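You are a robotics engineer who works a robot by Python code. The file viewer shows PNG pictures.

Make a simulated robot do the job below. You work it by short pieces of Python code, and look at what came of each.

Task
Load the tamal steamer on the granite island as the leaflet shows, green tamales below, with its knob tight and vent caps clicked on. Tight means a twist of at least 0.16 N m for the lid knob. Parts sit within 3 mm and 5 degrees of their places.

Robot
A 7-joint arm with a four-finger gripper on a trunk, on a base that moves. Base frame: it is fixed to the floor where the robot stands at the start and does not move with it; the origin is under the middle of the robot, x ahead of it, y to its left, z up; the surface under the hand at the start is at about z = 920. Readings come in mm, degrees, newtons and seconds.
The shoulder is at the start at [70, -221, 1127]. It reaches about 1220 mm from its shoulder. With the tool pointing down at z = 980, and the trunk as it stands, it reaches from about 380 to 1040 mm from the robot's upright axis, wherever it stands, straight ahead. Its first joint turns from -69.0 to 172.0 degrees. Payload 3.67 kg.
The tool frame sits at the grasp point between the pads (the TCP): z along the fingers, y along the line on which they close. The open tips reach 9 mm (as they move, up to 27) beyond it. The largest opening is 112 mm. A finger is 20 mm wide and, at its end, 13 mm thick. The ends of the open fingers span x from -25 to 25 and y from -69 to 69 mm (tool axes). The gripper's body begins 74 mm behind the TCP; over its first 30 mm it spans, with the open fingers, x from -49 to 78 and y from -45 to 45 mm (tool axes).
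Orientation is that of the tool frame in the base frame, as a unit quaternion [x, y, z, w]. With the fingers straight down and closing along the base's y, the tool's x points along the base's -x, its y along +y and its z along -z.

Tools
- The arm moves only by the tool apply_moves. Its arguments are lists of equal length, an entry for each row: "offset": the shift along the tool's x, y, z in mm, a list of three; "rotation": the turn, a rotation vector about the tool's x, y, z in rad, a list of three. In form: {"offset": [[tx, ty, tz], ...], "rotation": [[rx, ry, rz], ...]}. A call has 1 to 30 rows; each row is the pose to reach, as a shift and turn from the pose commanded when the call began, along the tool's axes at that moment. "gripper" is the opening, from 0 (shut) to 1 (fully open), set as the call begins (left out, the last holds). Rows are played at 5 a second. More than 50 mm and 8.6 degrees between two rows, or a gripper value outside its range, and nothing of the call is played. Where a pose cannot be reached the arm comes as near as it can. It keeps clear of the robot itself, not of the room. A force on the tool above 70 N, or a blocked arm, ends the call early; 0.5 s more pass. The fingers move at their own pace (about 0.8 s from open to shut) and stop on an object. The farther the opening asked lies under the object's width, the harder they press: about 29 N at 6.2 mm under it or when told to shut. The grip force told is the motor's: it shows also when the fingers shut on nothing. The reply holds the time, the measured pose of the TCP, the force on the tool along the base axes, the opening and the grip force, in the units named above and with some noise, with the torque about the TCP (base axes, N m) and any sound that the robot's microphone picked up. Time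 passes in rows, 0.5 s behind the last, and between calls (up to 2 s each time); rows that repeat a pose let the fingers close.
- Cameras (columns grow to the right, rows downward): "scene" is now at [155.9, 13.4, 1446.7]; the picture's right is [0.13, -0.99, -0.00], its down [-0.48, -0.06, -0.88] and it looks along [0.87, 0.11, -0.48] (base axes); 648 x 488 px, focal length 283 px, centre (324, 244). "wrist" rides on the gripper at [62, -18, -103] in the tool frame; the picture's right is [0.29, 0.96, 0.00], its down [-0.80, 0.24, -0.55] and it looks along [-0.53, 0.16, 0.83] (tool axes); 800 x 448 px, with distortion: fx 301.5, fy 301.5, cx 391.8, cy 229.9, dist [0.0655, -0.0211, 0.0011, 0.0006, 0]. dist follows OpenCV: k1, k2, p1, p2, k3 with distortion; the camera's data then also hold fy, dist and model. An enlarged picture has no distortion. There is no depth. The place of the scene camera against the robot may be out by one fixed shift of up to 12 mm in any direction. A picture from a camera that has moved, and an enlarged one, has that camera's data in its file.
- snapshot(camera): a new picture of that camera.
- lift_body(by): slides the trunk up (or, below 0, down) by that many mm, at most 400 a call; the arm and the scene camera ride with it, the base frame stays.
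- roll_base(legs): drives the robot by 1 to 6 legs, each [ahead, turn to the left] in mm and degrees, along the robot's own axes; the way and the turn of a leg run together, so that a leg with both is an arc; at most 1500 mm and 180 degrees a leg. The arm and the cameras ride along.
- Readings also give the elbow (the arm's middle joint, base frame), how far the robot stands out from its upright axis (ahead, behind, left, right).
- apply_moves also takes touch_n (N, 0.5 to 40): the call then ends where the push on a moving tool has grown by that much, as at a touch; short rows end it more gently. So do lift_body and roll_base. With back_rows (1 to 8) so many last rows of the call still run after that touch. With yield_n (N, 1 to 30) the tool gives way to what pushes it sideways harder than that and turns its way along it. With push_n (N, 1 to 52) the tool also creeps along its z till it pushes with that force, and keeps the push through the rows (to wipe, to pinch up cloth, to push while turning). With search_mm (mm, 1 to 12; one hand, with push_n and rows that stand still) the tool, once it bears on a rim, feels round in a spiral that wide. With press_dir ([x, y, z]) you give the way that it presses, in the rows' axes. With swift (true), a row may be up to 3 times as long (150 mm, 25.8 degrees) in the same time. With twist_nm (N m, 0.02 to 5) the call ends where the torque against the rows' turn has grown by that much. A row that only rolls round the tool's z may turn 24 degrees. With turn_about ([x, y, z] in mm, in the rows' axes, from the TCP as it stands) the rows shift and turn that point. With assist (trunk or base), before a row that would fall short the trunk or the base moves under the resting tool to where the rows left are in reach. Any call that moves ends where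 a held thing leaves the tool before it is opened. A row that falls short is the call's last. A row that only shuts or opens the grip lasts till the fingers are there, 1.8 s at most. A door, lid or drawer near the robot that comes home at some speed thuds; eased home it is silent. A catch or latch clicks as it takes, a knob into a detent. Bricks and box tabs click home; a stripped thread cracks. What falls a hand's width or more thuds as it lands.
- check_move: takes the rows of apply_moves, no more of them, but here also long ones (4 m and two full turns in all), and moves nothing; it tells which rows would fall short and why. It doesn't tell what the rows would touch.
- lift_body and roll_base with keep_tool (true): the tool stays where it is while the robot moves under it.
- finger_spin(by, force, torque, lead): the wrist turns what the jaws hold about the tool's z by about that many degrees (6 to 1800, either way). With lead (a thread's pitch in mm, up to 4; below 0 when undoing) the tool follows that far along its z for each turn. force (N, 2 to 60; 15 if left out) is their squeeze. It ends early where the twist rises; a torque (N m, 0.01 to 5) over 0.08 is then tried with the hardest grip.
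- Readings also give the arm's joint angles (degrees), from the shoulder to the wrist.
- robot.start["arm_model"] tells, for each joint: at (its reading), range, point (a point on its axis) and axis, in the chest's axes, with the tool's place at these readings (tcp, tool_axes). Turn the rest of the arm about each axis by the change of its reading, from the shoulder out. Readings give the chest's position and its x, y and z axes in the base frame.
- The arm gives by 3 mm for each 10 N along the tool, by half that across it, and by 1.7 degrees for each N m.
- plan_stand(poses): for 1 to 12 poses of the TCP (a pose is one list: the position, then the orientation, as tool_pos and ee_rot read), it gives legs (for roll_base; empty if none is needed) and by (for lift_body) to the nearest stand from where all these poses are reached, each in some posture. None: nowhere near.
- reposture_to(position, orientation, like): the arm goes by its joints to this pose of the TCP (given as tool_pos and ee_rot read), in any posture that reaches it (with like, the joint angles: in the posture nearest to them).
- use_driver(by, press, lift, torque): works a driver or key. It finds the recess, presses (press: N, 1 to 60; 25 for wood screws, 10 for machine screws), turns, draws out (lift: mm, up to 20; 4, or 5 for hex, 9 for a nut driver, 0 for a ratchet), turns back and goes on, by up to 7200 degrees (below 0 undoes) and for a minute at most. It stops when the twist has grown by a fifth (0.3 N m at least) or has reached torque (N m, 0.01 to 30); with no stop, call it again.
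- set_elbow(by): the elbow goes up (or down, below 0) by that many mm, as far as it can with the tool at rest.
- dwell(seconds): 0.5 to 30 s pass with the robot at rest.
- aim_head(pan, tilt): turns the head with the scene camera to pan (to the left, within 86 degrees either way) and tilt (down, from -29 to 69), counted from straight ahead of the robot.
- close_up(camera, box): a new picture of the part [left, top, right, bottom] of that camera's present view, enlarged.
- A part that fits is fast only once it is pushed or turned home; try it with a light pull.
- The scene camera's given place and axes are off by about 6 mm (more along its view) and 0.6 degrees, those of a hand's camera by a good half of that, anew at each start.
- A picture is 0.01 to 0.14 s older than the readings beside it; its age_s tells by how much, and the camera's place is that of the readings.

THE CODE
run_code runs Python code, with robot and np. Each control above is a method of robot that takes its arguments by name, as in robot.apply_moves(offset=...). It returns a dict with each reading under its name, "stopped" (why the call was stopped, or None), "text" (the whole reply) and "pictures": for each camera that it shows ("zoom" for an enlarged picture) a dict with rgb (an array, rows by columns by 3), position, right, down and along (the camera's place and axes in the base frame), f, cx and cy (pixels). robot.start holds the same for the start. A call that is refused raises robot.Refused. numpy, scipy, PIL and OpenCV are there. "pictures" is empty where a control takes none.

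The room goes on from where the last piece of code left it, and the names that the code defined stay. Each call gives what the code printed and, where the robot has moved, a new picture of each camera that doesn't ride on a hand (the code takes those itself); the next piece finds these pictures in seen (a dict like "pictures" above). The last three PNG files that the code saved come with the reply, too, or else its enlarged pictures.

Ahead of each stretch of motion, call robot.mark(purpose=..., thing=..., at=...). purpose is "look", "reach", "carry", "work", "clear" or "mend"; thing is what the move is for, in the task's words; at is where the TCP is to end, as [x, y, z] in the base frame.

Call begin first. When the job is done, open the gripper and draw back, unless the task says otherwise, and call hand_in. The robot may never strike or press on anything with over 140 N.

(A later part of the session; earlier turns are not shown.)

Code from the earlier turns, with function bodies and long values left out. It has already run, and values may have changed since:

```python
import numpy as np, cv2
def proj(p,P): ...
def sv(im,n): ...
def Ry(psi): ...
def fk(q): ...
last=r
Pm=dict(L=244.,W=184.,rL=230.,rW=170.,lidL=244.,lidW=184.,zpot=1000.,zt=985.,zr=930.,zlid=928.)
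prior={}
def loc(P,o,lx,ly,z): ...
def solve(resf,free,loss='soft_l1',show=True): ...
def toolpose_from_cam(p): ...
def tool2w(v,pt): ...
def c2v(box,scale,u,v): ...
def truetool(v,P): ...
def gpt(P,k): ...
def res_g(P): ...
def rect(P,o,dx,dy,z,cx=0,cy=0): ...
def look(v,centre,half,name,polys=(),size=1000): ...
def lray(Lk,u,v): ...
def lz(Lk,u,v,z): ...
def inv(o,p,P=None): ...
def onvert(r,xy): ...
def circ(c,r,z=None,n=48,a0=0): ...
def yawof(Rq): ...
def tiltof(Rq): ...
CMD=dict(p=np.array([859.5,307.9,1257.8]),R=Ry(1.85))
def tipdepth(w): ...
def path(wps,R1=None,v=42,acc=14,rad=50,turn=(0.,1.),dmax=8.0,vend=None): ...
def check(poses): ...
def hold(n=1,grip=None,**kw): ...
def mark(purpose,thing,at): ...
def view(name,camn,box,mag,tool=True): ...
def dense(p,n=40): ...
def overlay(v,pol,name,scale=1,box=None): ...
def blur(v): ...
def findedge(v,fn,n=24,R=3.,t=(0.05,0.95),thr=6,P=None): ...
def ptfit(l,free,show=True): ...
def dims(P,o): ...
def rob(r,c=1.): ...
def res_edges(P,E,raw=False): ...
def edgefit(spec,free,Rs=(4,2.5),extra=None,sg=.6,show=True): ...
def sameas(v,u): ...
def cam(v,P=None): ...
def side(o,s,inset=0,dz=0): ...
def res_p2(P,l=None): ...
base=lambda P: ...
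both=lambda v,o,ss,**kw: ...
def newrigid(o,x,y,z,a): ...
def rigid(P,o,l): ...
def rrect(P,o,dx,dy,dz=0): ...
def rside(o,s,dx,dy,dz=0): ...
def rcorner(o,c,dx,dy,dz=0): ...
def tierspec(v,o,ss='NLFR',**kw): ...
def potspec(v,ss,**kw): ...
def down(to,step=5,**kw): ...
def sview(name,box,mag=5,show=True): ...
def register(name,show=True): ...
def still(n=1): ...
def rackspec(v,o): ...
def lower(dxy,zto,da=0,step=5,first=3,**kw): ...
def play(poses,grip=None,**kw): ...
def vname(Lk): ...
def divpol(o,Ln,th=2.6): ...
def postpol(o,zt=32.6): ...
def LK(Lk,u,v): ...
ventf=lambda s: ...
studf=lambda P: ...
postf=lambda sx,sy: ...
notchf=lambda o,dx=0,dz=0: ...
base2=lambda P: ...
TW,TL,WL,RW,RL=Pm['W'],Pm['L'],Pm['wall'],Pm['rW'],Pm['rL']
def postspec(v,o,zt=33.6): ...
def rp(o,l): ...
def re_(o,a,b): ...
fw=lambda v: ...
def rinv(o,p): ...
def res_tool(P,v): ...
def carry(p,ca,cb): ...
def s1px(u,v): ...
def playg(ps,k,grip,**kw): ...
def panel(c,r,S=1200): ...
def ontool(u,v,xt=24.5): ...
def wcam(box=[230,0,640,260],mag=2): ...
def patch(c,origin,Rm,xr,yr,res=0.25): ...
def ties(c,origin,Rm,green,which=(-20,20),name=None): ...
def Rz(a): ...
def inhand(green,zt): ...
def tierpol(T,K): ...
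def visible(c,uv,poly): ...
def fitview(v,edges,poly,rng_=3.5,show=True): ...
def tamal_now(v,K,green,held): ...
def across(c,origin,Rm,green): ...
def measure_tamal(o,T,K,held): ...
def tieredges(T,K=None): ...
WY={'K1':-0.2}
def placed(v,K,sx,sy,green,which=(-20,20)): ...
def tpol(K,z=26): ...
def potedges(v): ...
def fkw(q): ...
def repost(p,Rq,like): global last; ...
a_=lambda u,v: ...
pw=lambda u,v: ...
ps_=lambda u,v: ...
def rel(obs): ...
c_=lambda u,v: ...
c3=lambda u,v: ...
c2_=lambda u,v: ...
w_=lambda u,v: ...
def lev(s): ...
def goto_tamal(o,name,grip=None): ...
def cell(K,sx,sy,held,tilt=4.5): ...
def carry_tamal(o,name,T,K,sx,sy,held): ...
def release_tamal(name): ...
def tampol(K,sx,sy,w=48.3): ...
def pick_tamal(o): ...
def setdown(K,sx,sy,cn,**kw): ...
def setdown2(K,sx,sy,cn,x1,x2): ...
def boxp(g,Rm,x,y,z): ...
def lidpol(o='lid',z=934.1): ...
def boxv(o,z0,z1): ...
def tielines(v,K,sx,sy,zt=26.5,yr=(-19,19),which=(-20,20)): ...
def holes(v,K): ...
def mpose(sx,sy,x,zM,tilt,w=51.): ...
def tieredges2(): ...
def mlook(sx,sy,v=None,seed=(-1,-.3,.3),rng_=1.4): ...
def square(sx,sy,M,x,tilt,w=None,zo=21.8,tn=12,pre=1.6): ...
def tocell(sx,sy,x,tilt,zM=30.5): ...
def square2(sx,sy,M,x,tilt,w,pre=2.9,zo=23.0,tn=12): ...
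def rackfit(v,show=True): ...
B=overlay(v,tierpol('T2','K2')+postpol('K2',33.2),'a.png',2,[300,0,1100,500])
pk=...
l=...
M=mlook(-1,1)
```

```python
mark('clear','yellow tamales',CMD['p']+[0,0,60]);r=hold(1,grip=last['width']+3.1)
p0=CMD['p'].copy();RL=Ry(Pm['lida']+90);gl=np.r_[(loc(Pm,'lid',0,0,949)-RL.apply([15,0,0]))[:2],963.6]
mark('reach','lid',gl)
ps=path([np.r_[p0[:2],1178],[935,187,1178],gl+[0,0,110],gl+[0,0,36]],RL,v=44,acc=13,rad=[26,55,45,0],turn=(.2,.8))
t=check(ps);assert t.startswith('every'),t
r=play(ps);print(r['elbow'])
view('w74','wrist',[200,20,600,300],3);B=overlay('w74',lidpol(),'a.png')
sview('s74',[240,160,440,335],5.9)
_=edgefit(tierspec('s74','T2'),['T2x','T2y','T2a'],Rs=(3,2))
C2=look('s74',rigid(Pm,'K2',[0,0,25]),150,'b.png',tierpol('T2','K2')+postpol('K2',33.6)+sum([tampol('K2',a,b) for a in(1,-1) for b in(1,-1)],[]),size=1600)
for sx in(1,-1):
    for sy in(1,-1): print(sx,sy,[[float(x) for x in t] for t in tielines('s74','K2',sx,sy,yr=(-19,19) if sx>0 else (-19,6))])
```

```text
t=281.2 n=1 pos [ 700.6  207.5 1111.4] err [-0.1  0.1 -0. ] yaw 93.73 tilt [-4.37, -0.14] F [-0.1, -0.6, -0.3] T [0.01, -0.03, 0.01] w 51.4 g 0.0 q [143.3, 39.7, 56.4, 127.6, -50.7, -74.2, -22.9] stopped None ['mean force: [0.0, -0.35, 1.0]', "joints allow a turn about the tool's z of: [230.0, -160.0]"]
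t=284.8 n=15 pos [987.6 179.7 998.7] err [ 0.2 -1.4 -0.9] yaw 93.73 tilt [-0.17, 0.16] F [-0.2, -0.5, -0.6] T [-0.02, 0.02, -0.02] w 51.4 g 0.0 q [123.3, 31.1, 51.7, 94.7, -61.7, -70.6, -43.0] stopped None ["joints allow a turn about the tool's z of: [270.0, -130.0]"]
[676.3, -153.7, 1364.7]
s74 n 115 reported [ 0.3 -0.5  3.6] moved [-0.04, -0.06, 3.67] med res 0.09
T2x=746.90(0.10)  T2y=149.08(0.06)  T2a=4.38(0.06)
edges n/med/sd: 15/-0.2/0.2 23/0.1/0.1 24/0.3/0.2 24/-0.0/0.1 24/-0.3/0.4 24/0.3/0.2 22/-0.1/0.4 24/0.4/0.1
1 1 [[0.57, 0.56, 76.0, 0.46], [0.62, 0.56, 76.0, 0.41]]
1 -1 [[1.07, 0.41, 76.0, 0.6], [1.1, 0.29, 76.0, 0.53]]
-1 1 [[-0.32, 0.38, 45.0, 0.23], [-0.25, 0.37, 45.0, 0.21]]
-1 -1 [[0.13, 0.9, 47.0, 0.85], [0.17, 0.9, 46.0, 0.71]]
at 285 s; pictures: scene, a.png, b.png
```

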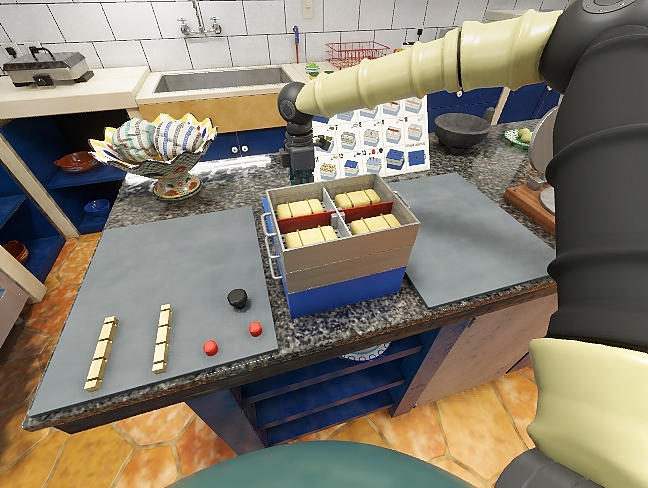

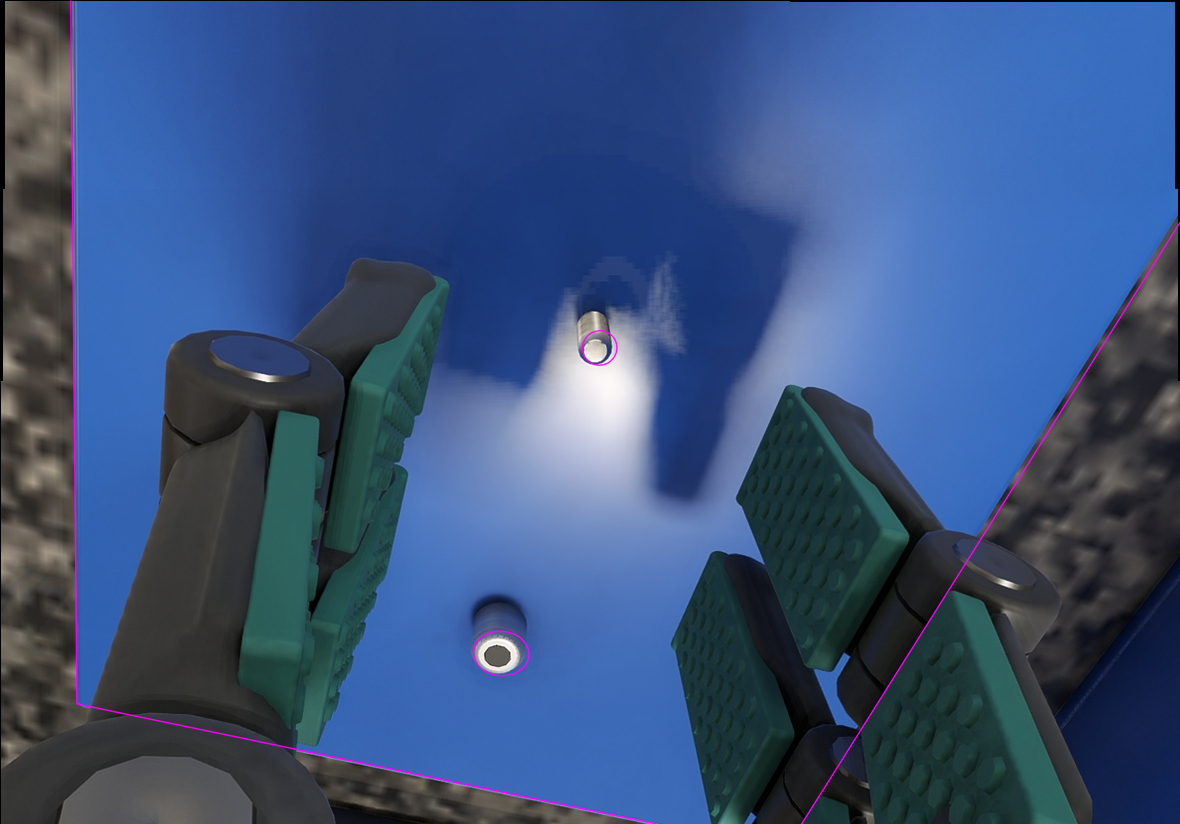

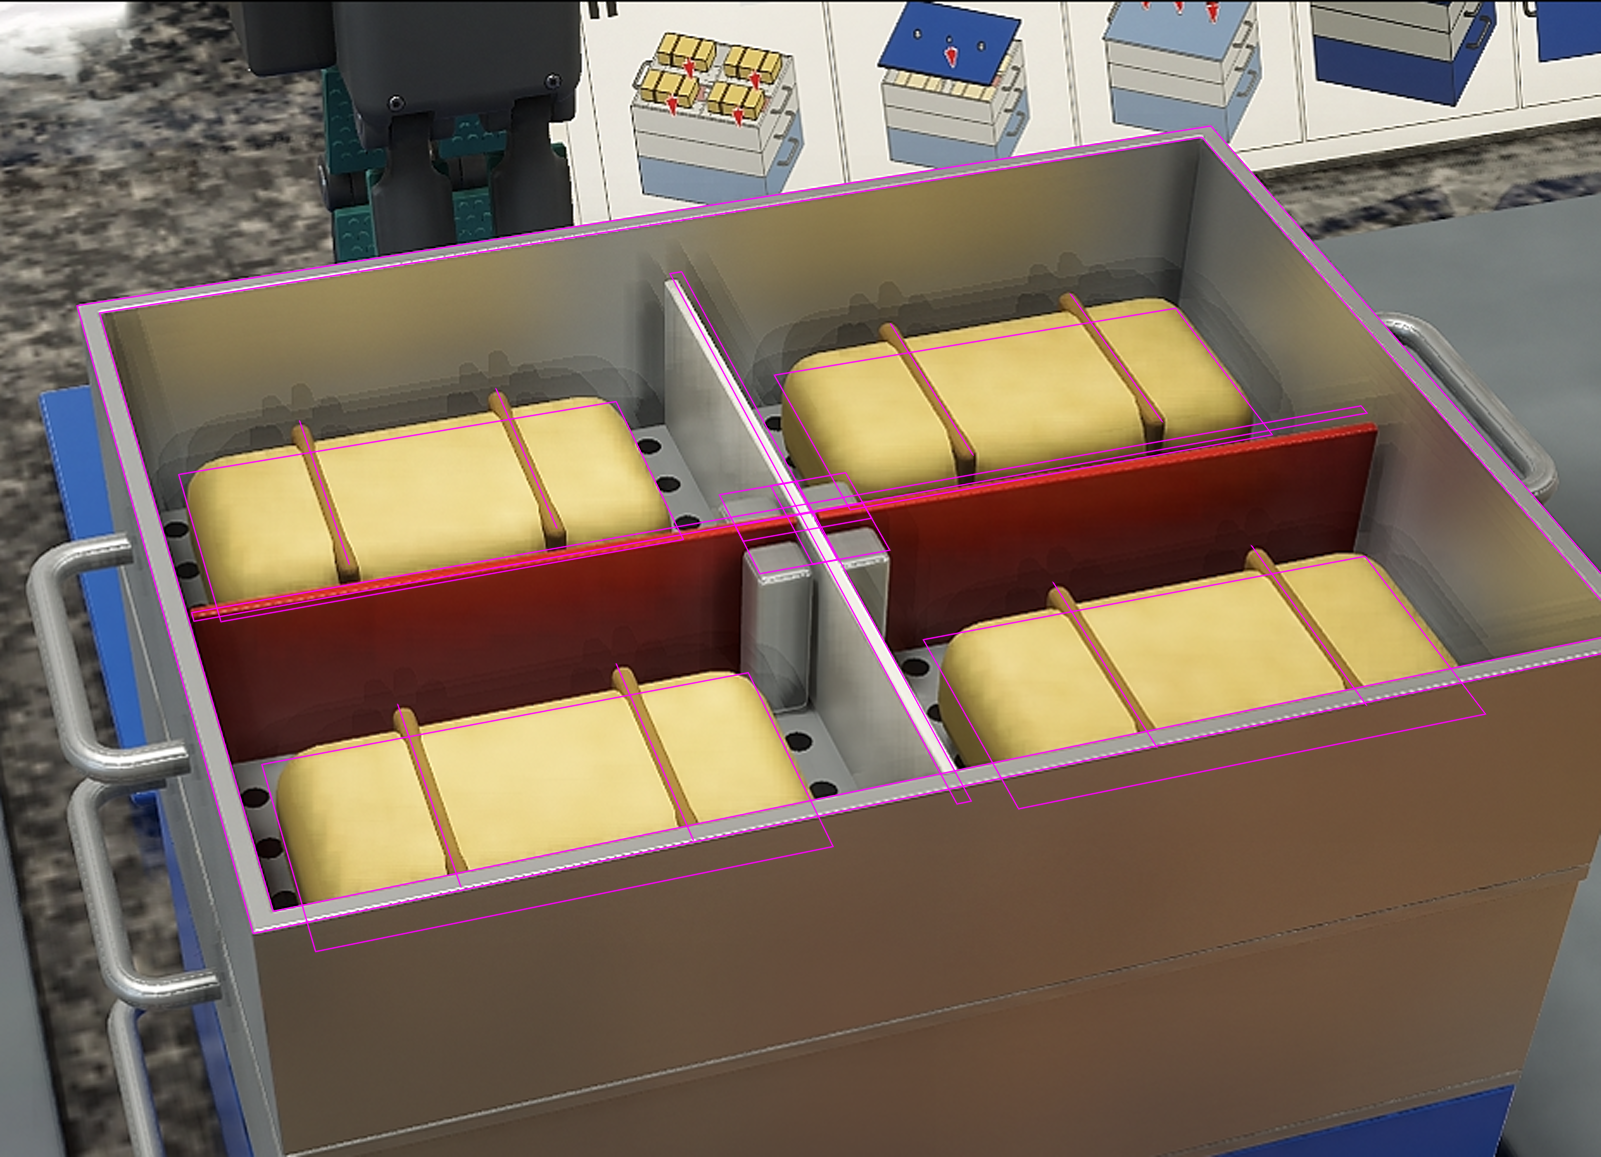

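```python
pk=[((176,529),5.5,7.5),((186,570),4.5,7.5),((649,446),5.5,.5),((668,484),4.5,.5),((255,797),-.5,7.5),((269,848),-1.5,7.5),((799,742),-1.5,.5),((823,790),-2.5,.5),((916,667),-.5,-1.5)]
H=[rinv('K2',lz(C2,*uv,Pm['K2z'])) for uv,_,_ in pk];print(np.round(np.array(H)[:,:2]/[14.17,14.37],2).tolist())
pk=[(uv,np.floor(h[0]/14.17+.1)+.5,np.floor(h[1]/14.37)+.5) for (uv,_,_),h in zip(pk,H)]
l=[('s74',(lambda i,j:lambda P:rigid(P,'K2',[i*P['hpx'],j*P['hpy'],0]))(i,j),np.array(c2v(C2['box'],C2['sc'],*uv))) for uv,i,j in pk]
ptfit(l,['K2x','K2y','K2a']);print(np.round([proj(cam(v),fn(Pm))[0]-uv for v,fn,uv in l],1).tolist())
print('pot frame: rack',rinv('P0',rigid(Pm,'K2',[0,0,0])),'T2',rinv('P0',rigid(Pm,'T2',[0,0,0])))
for nm,pts in {'FL':[(302,433),(498,400)],'FR':[(888,331),(1070,301)],'NL':[(404,717),(622,675)],'NR':[(1058,596),(1257,556)]}.items():
    q=np.mean([lz(C2,*uv,Pm['K2z']+26) for uv in pts],0);print(nm,'pot',np.round(rinv('P0',q)[:2]-[23.0,0],1),'rack',np.round(rinv('K2',q)[:2]-[23.0,0],1),'tier',np.round(rinv('T2',q)[:2]-[23.0,0],1))
q=[lz(C2,*uv,Pm['K2z']+36.6) for uv in((193,612),(1374,427))];print('red',np.round(rinv('P0',q[0]),1),np.round(rinv('P0',q[1]),1))
q=[lz(C2,*uv,Pm['K2z']+36.6) for uv in((671,281),(952,768))];print('white',np.round(rinv('P0',q[0]),1),np.round(rinv('P0',q[1]),1))
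C4=look('s74',rigid(Pm,'P0',[-70,0,10]),150,'b.png',boxv('P0',0,-83.5)+[rrect(Pm,'T1',TW,TL)],size=1500)
```

```text
[[5.34, 7.55], [4.35, 7.57], [5.4, 0.55], [4.4, 0.54], [-0.64, 7.5], [-1.64, 7.5], [-1.59, 0.49], [-2.57, 0.49], [-0.56, -1.49]]
K2x=749.05(0.25)  K2y=149.42(0.15)  K2a=4.32(0.14)
[[-0.3, -0.3], [0.9, -0.3], [-0.4, -0.3], [-0.2, -0.2], [-0.3, 0.2], [0.2, 0.1], [-0.2, -0.0], [0.2, 0.3], [0.1, 0.2]]
pot frame: rack [ 0.3 -0.3 62.7] T2 [ -1.9  -0.5 112.3]
FL pot [43.3 61.9] rack [43.4 61.7] tier [45.7 61.8]
FR pot [ 44.8 -61.3] rack [ 44.1 -61.5] tier [ 46.3 -61.4]
NL pot [-46.   61.3] rack [-45.9  61.8] tier [-43.6  62. ]
NR pot [-46.4 -61.9] rack [-47.  -61.5] tier [-44.9 -61.3]
red [  3.  112.9  99.3] [  -4.6 -113.4   99.3]
white [82.5  1.2 99.3] [-73.8  -1.5  99.3]
at 285 s; pictures: b.png
```

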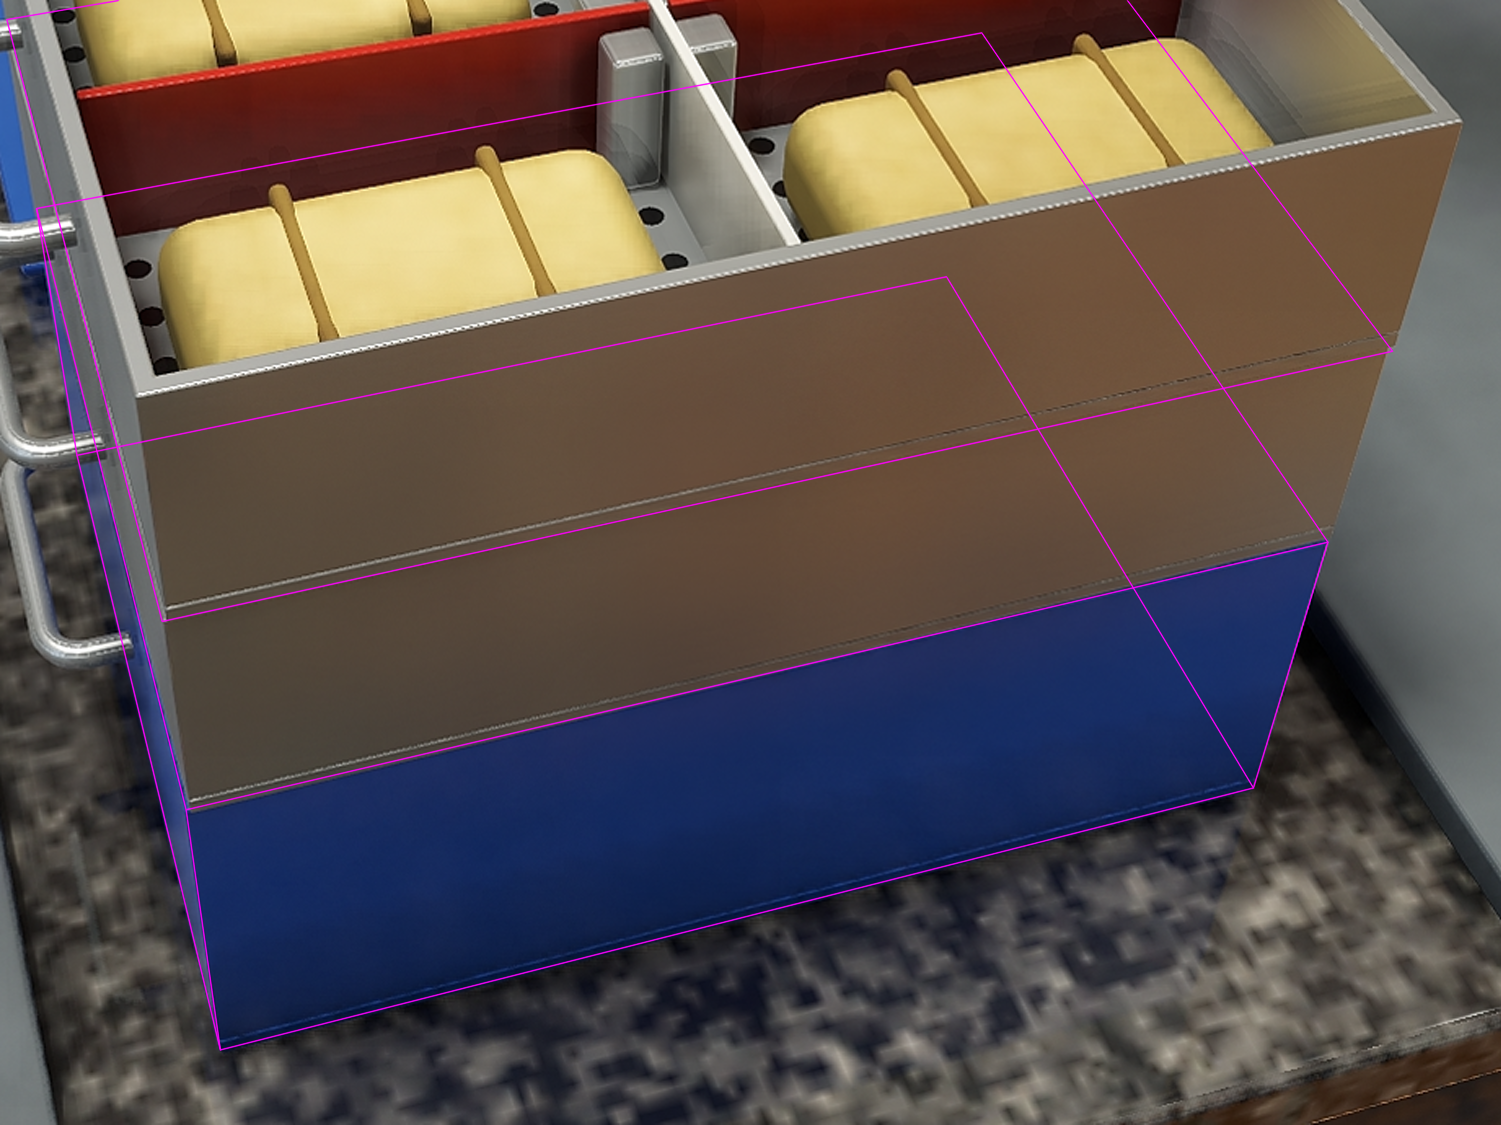

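```python
r=play(path([gl+[0.4,0,0.6]],v=16,acc=8,vend=5),grip=18)
assert not r['stopped']
c=wcam([300,40,520,200]);sv(c['rgb'],'a.png')
```

```text
t=286.2 n=5 pos [988.8 180.6 963.1] err [ 1.  -0.5 -1.1] yaw 93.73 tilt [-0.33, 0.15] F [-0.9, 0.3, -0.2] T [0.01, -0.01, 0.01] w 17.9 g 0.1 q [121.0, 30.9, 50.8, 95.1, -63.4, -68.1, -42.2] stopped None ["joints allow a turn about the tool's z of: [270.0, -130.0]"]
at 286 s; pictures: scene, a.png
```

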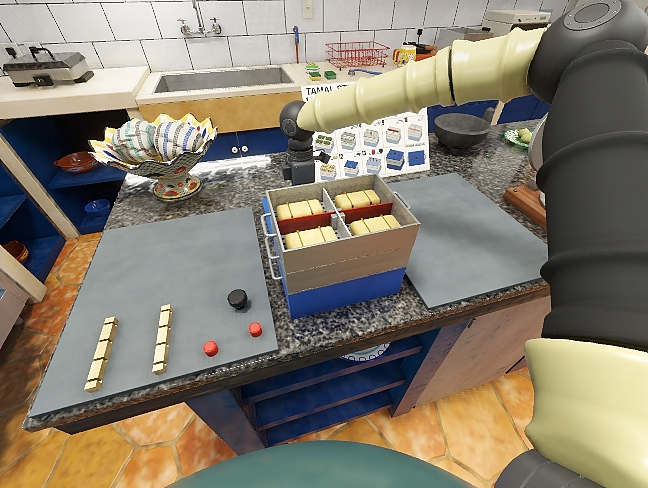

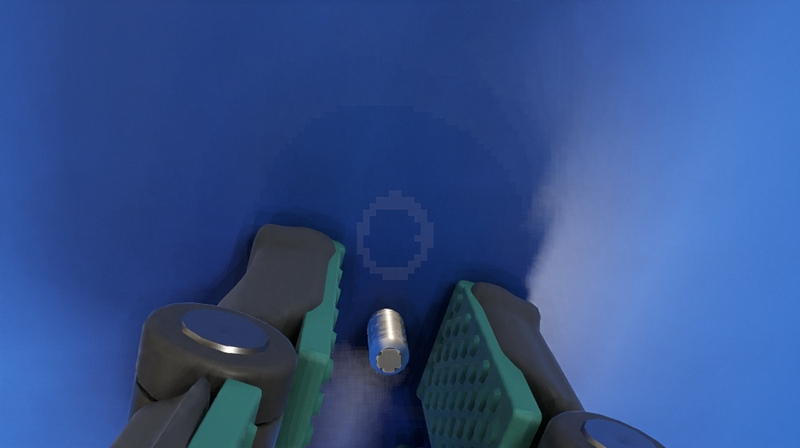

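```python
r=hold(1,grip=0)
view('w75','wrist',[0,0,800,448],1.5);B=overlay('w75',lidpol(),'a.png')
c=wcam([300,40,520,200]);sv(c['rgb'],'b.png')
```

```text
t=286.8 n=1 pos [987.9 180.7 963.1] err [ 0.1 -0.4 -1.1] yaw 93.73 tilt [0.08, 0.08] F [-1.1, -0.2, 1.2] T [0.0, 0.04, 0.0] w 5.8 g 28.6 q [121.2, 30.9, 50.7, 95.5, -63.8, -67.8, -41.9] stopped None ['mean force: [-0.28, -0.41, 0.98]', "joints allow a turn about the tool's z of: [270.0, -130.0]"]
at 287 s; pictures: scene, a.png, b.png
```

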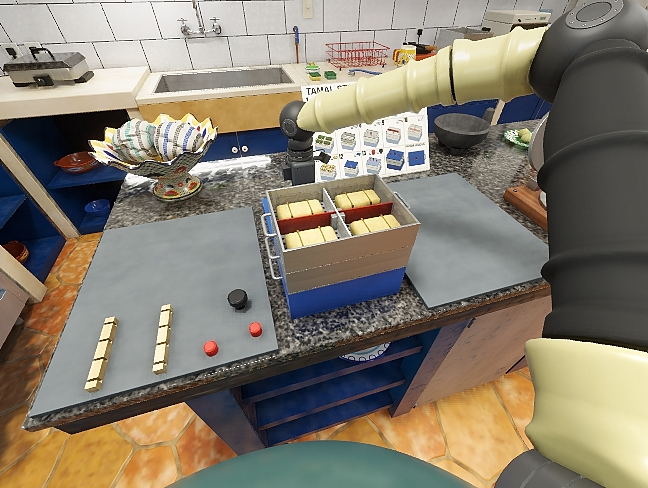

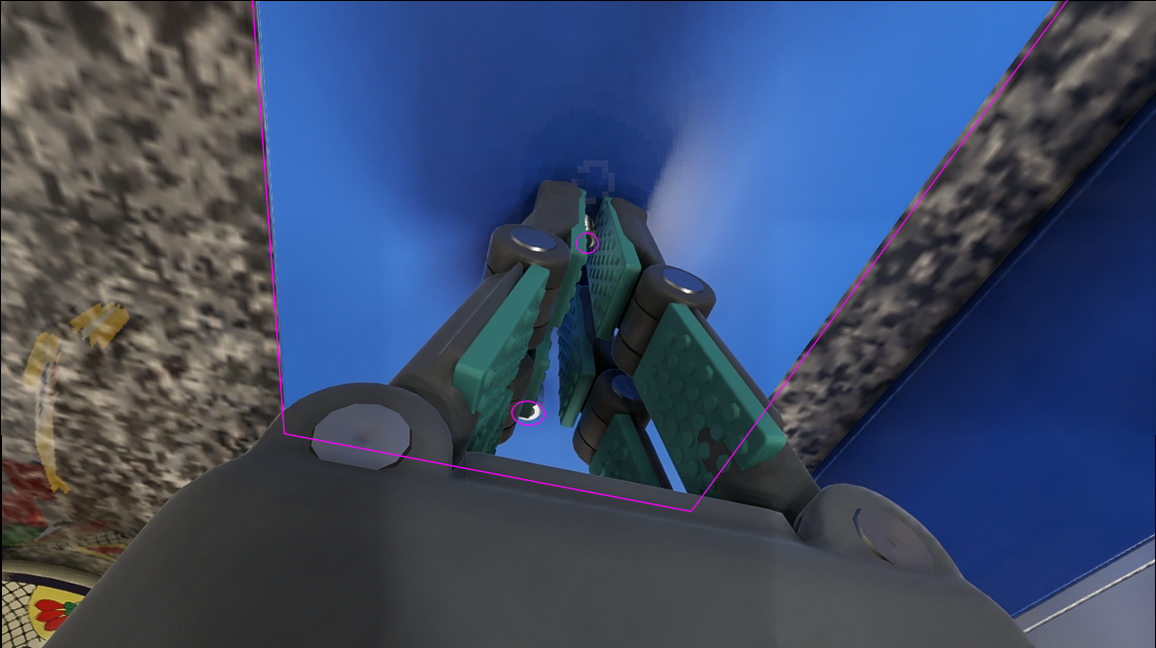

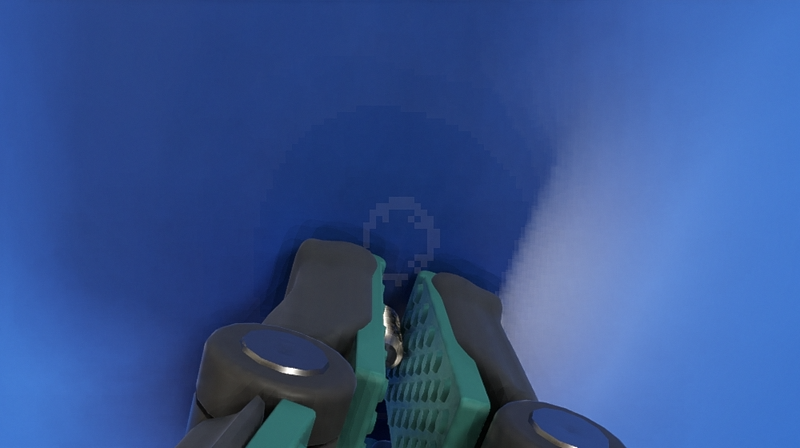

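```python
RT=Ry(Pm['T2a']+90);tl=rigid(Pm,'T2',[0.5,0,0])-RT.apply([15,0,0]);tl[2]=1149;mark('carry','lid',tl)
r=play(path([CMD['p']+[0,0,22]],v=12,acc=5))
view('w76','wrist',[0,0,800,448],1.5)
Pm['Lx'],Pm['Ly'],Pm['Lz'],Pm['La'],Pm['Lu'],Pm['Lv']=Pm['lidx'],Pm['lidy'],934.1+22,Pm['lida'],0.,0.
def lidp(o='L'): return [rrect(Pm,o,Pm['lidW'],Pm['lidL'])]+[rigid(Pm,o,[[r_*np.cos(t),y+r_*np.sin(t),h] for t in np.linspace(0,2*np.pi,25)]) for y,r_,h in((0,3,15),(69.8,6,13),(-69.8,6,13))]
B=overlay('w76',lidp(),'a.png');c=wcam([300,40,520,200]);sv(c['rgb'],'b.png')
```

```text
t=288.2 n=5 pos [989.5 180.9 985. ] err [ 1.7 -0.2 -1.2] yaw 93.73 tilt [0.16, 0.17] F [0.2, 0.4, -3.7] T [0.06, -0.03, -0.03] w 5.8 g 27.9 q [122.7, 30.9, 51.0, 95.1, -62.5, -69.0, -42.5] stopped None ["joints allow a turn about the tool's z of: [270.0, -130.0]"]
at 288 s; pictures: scene, a.png, b.png
```

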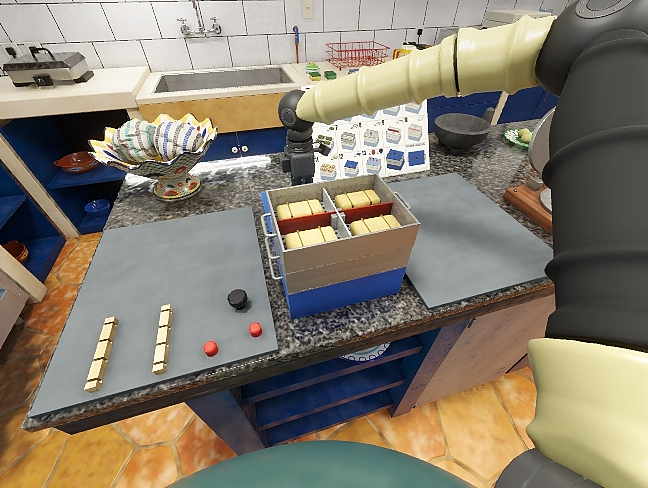

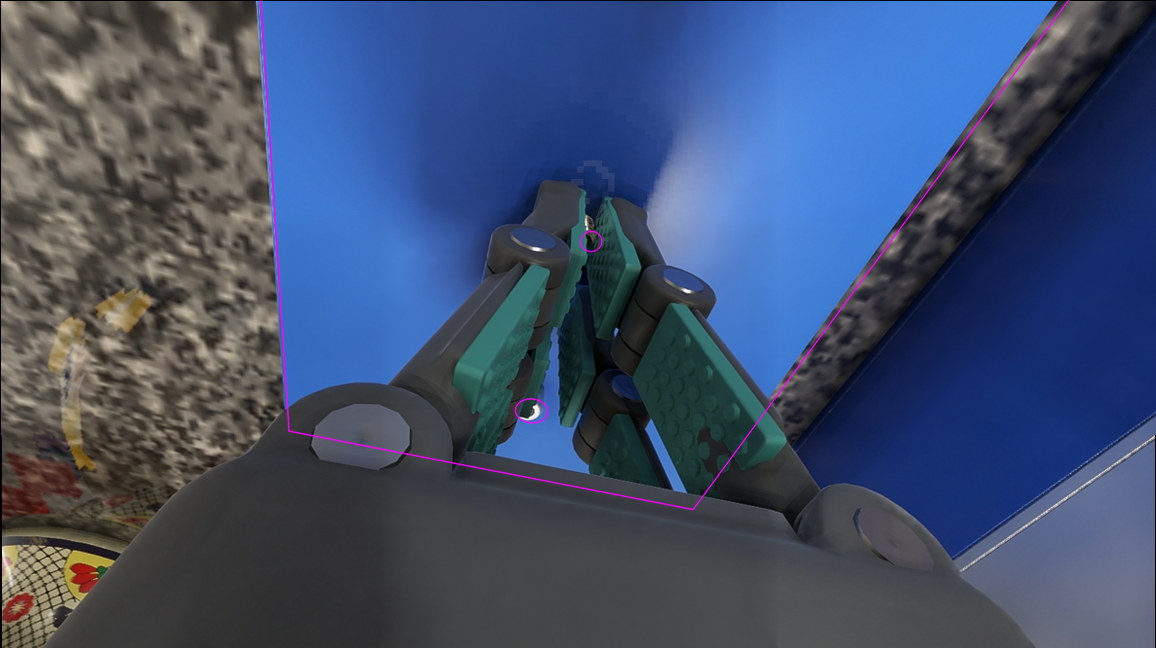

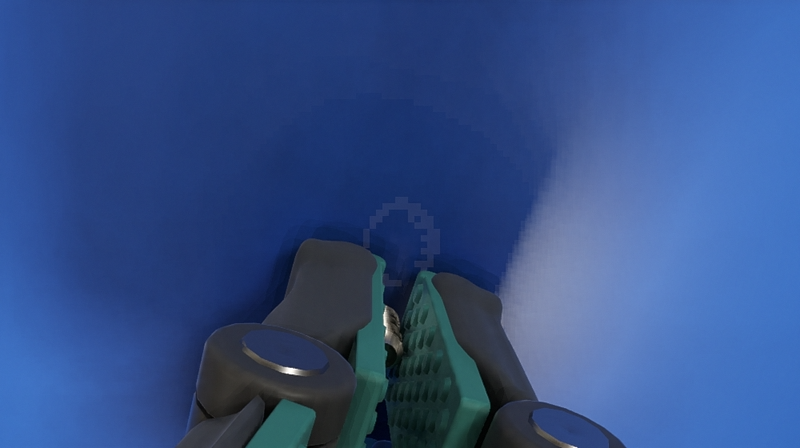

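```python
p0=CMD['p'].copy();hv=np.r_[tl[:2],1174]
ps=path([[p0[0]-8,p0[1],1200],np.r_[hv[:2],1200],hv],RT,v=36,acc=7,vend=5,rad=[55,20,0],turn=(.3,.8))
t=check(ps);assert t.startswith('every'),t
print(np.round([p for p,_ in ps]).tolist())
r=play(ps)
view('w77','wrist',[0,0,800,448],1.8);sview('s77',[240,140,440,335],5.9)
Pm['Lx'],Pm['Ly'],Pm['Lz'],Pm['La']=Pm['T2x']+.5,Pm['T2y'],1174-30.5,Pm['T2a']
B=overlay('w77',lidp()+tierpol('T2','K2')[:1],'a.png')
C2=look('s77',rigid(Pm,'T2',[0,0,15]),160,'b.png',lidp()+tierpol('T2','K2')[:1],size=1600)
```

```text
[[988.0, 181.0, 990.0], [987.0, 181.0, 1000.0], [987.0, 181.0, 1016.0], [986.0, 181.0, 1040.0], [985.0, 181.0, 1070.0], [983.0, 181.0, 1105.0], [982.0, 181.0, 1140.0], [975.0, 181.0, 1174.0], [949.0, 179.0, 1196.0], [915.0, 176.0, 1200.0], [879.0, 174.0, 1200.0], [845.0, 171.0, 1200.0], [814.0, 169.0, 1200.0], [787.0, 167.0, 1200.0], [766.0, 166.0, 1200.0], [751.0, 164.0, 1194.0], [746.0, 164.0, 1184.0], [746.0, 164.0, 1176.0], [746.0, 164.0, 1174.0]]
t=292.4 n=19 pos [ 745.7  164.7 1173. ] err [-0.6  0.6 -1. ] yaw 94.21 tilt [-0.08, -0.08] F [0.5, 0.2, -4.3] T [0.06, -0.03, 0.01] w 5.8 g 27.6 q [146.5, 43.9, 56.9, 121.6, -52.0, -80.9, -29.7] stopped None ["joints allow a turn about the tool's z of: [230.0, -150.0]"]
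s77 n 103 reported [ 0.2 -0.4  3.1] moved [0.23, -0.5, 3.24] med res 0.10
at 292 s; pictures: scene, a.png, b.png
```

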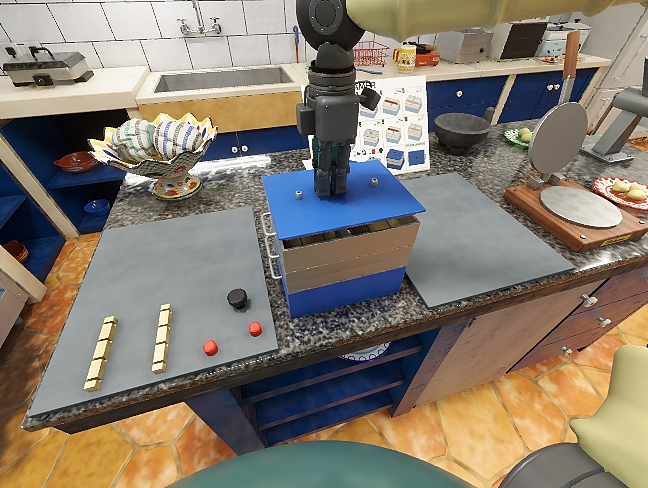

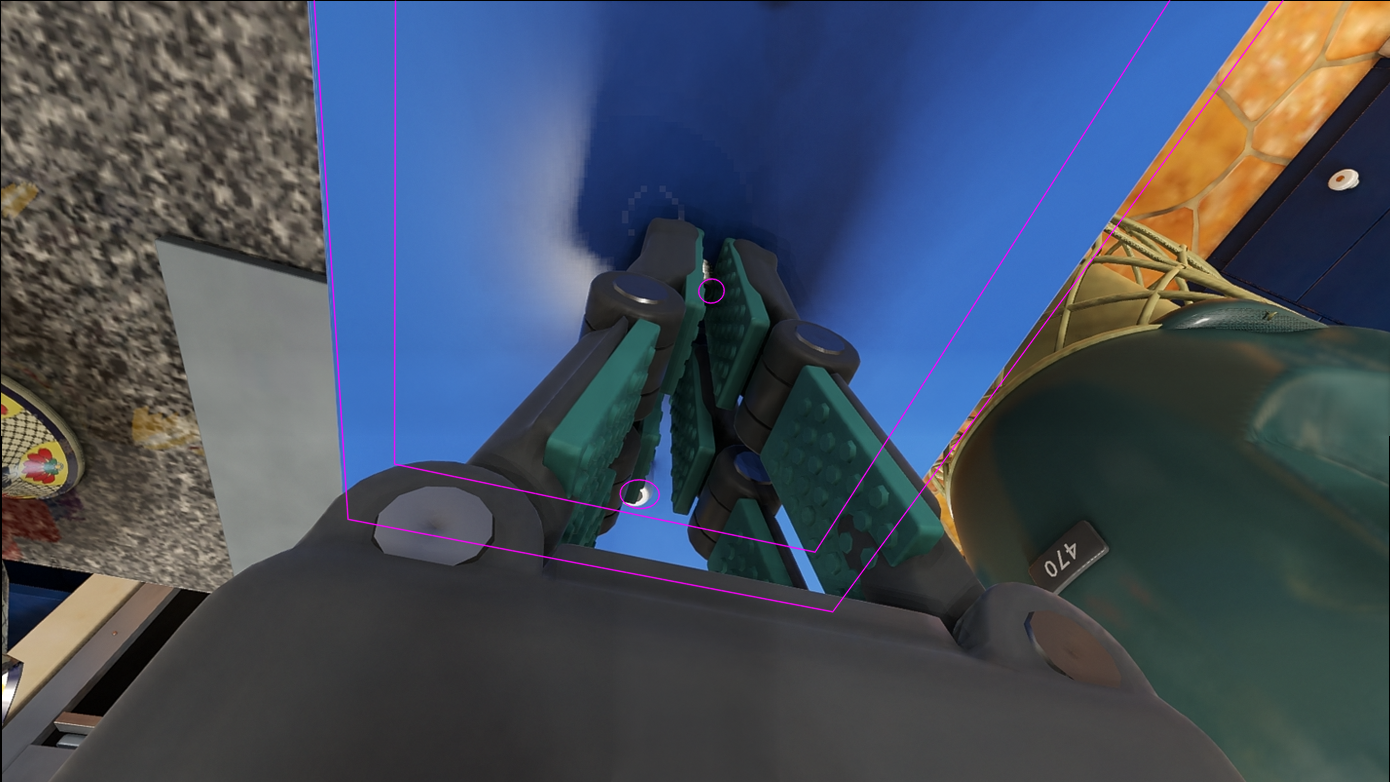

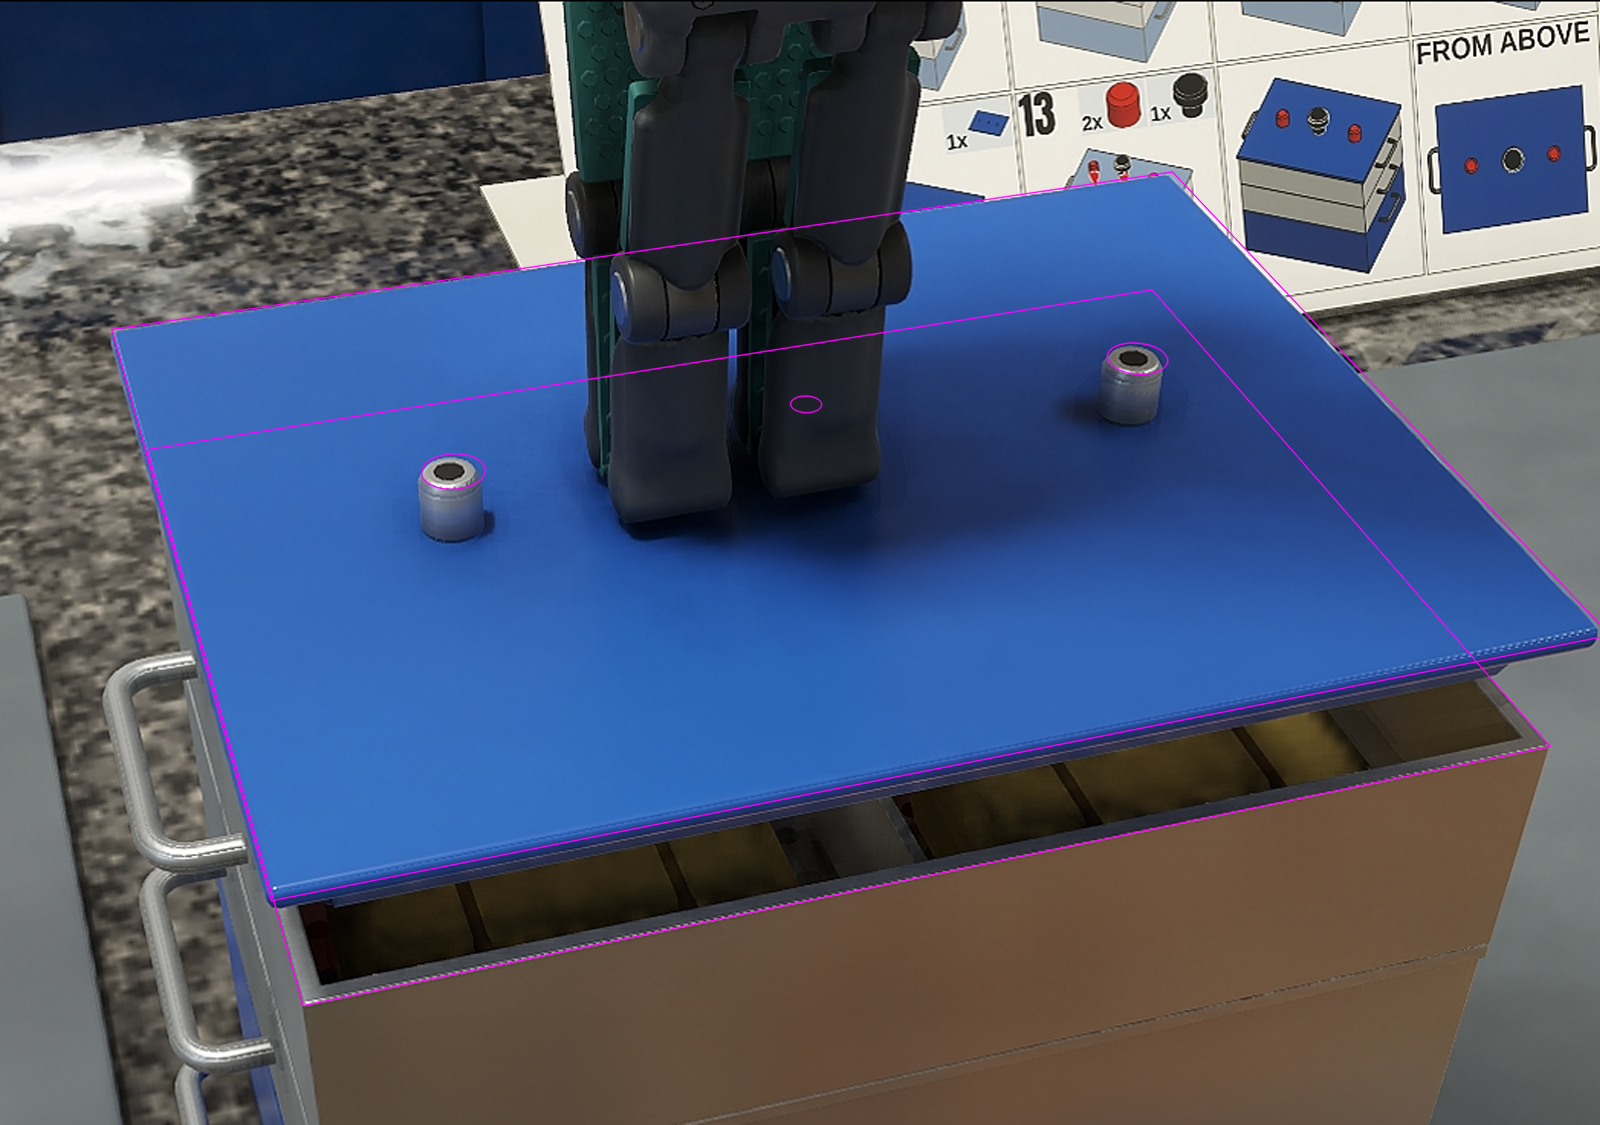

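```python
def lside(s,dz=0):
    i='NLFR'.index(s)
    def fn(P):
        r=rrect(P,'L',P['lidW'],P['lidL'],dz);return r[i],r[i+1]
    return fn
Pm['lth']=3.4;prior['lth']=(3.4,.4)
def lbot(P): r=rrect(P,'L',P['lidW'],P['lidL'],-P['lth']);return r[0],r[1]
c2_=lambda u,v:np.array(c2v(C2['box'],C2['sc'],u,v))
pts=[('s77',lambda P:rigid(P,'L',[0,69.82,13]),c2_(449,471)),('s77',lambda P:rigid(P,'L',[0,-69.82,13]),c2_(1133,358))]
for i in range(6): prior[f'w77_{i}']=(0,1.2 if i<3 else .15)
prior['lidW']=(186,.6);prior['lidL']=(245.4,.3)
Pm['Lx']+=1;Pm['Lv']=0.
spec=[('s77',lside('F',-.3),dict(t=(.02,.4))),('s77',lside('R',-.3),{}),('s77',lside('L',-.3),dict(t=(.6,.98))),('s77',lbot,dict(t=(.01,.06),n=6)),('s77',lbot,dict(t=(.94,.99),n=6)),('w77',lside('F',-.5),dict(n=60)),('w77',lside('N',-.5),dict(n=60))]
free=['Lx','Ly','Lz','La','Lu','Lv','lidW','lidL','lth']+fw('w77')
ex_=lambda P:np.concatenate([(proj(cam(v,P),fn(P))[0]-uv)/.5 for v,fn,uv in pts])
solve(ex_,['Lx','Ly','La'])
E=edgefit(spec,free,Rs=(7,4,2.5),extra=ex_)
print('lid in tier frame',rinv('T2',rigid(Pm,'L',[0,0,0])),'plug bottom',rinv('T2',rigid(Pm,'L',[0,0,-14])),'turn',Pm['La']-Pm['T2a'])
def plugp(): return [rrect(Pm,'L',TW-2*WL-3,TL-2*WL-3,-14),rrect(Pm,'L',Pm['lidW'],Pm['lidL'],-Pm['lth'])]
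Ca=look('s77',rigid(Pm,'T2',[-88,112,12]),32,'a.png',lidp()+plugp()+tierpol('T2','K2')[:2],size=900)
Cb=look('s77',rigid(Pm,'T2',[-88,-108,12]),32,'b.png',lidp()+plugp()+tierpol('T2','K2')[:2],size=900)
```

```text
Lx=747.59(0.19)  Ly=149.82(0.12)  La=4.44(0.14)
Lx=747.78(0.44)  Ly=149.82(0.13)  Lz=1143.44(0.28)  La=4.55(0.09)  Lu=0.10(0.07)  Lv=0.01(0.11)  lidW=185.68(0.51)  lidL=245.51(0.24)  lth=2.84(0.27)  w77_0=-1.19(0.61)  w77_1=-0.09(1.20)  w77_2=-0.53(0.45)  w77_3=-0.03(0.11)  w77_4=0.04(0.12)  w77_5=0.03(0.11)
edges n/med/sd: 23/-0.1/0.4 24/0.0/0.4 24/-0.2/0.5 6/0.4/0.1 6/0.5/0.7 38/0.0/0.2 35/0.0/0.3
lid in tier frame [ 0.9  0.7 27.7] plug bottom [ 0.9  0.7 13.7] turn 0.1680768983706855
at 292 s; pictures: a.png, b.png
```

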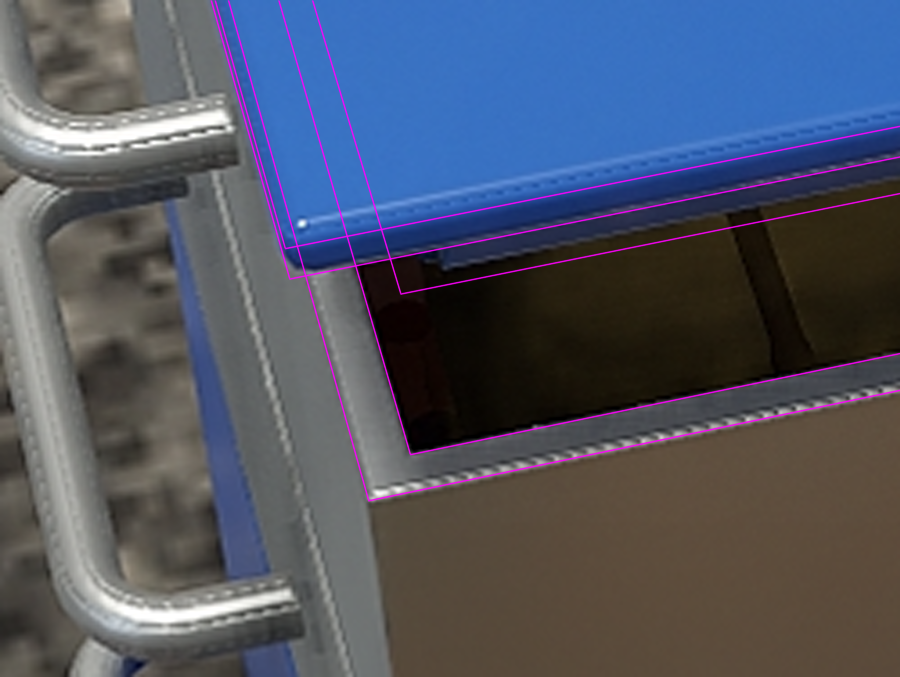

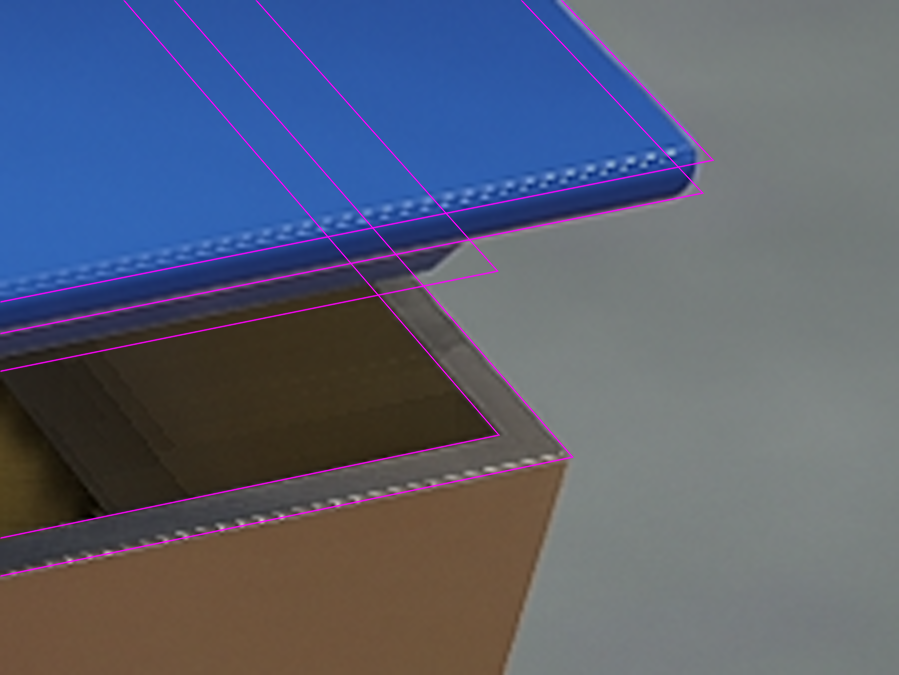

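```python
r=lower([-0.2,-0.4],CMD['p'][2]-25.0,first=4,step=4.5,touch_n=7)
sview('s78',[240,140,440,335],5.9)
Pm['Lz']-=24.2
C2=look('s78',rigid(Pm,'T2',[0,0,0]),160,'b.png',lidp(),size=1600)
```

```text
t=294.4 n=6 pos [ 746.6  163.5 1149.6] err [ 0.5 -0.2  0.6] yaw 94.21 tilt [-0.08, -0.08] F [-1.8, 0.4, -2.3] T [0.02, 0.0, 0.0] w 5.8 g 28.0 q [145.6, 43.9, 55.5, 123.1, -53.6, -78.7, -29.1] stopped stopped in row 6: the force on the tool changed by as much as was asked; the commanded pose now lies on the row's line, as far along as the tool got ["joints allow a turn about the tool's z of: [230.0, -150.0]", "stopped in row 6: the force on the tool changed by as much as was asked; the commanded pose now lies on the row's line, as far along as the tool got"]
s78 n 125 reported [ 0.1 -0.3  3.1] moved [-0.0, -0.18, 3.25] med res 0.09
at 294 s; pictures: scene, b.png
```

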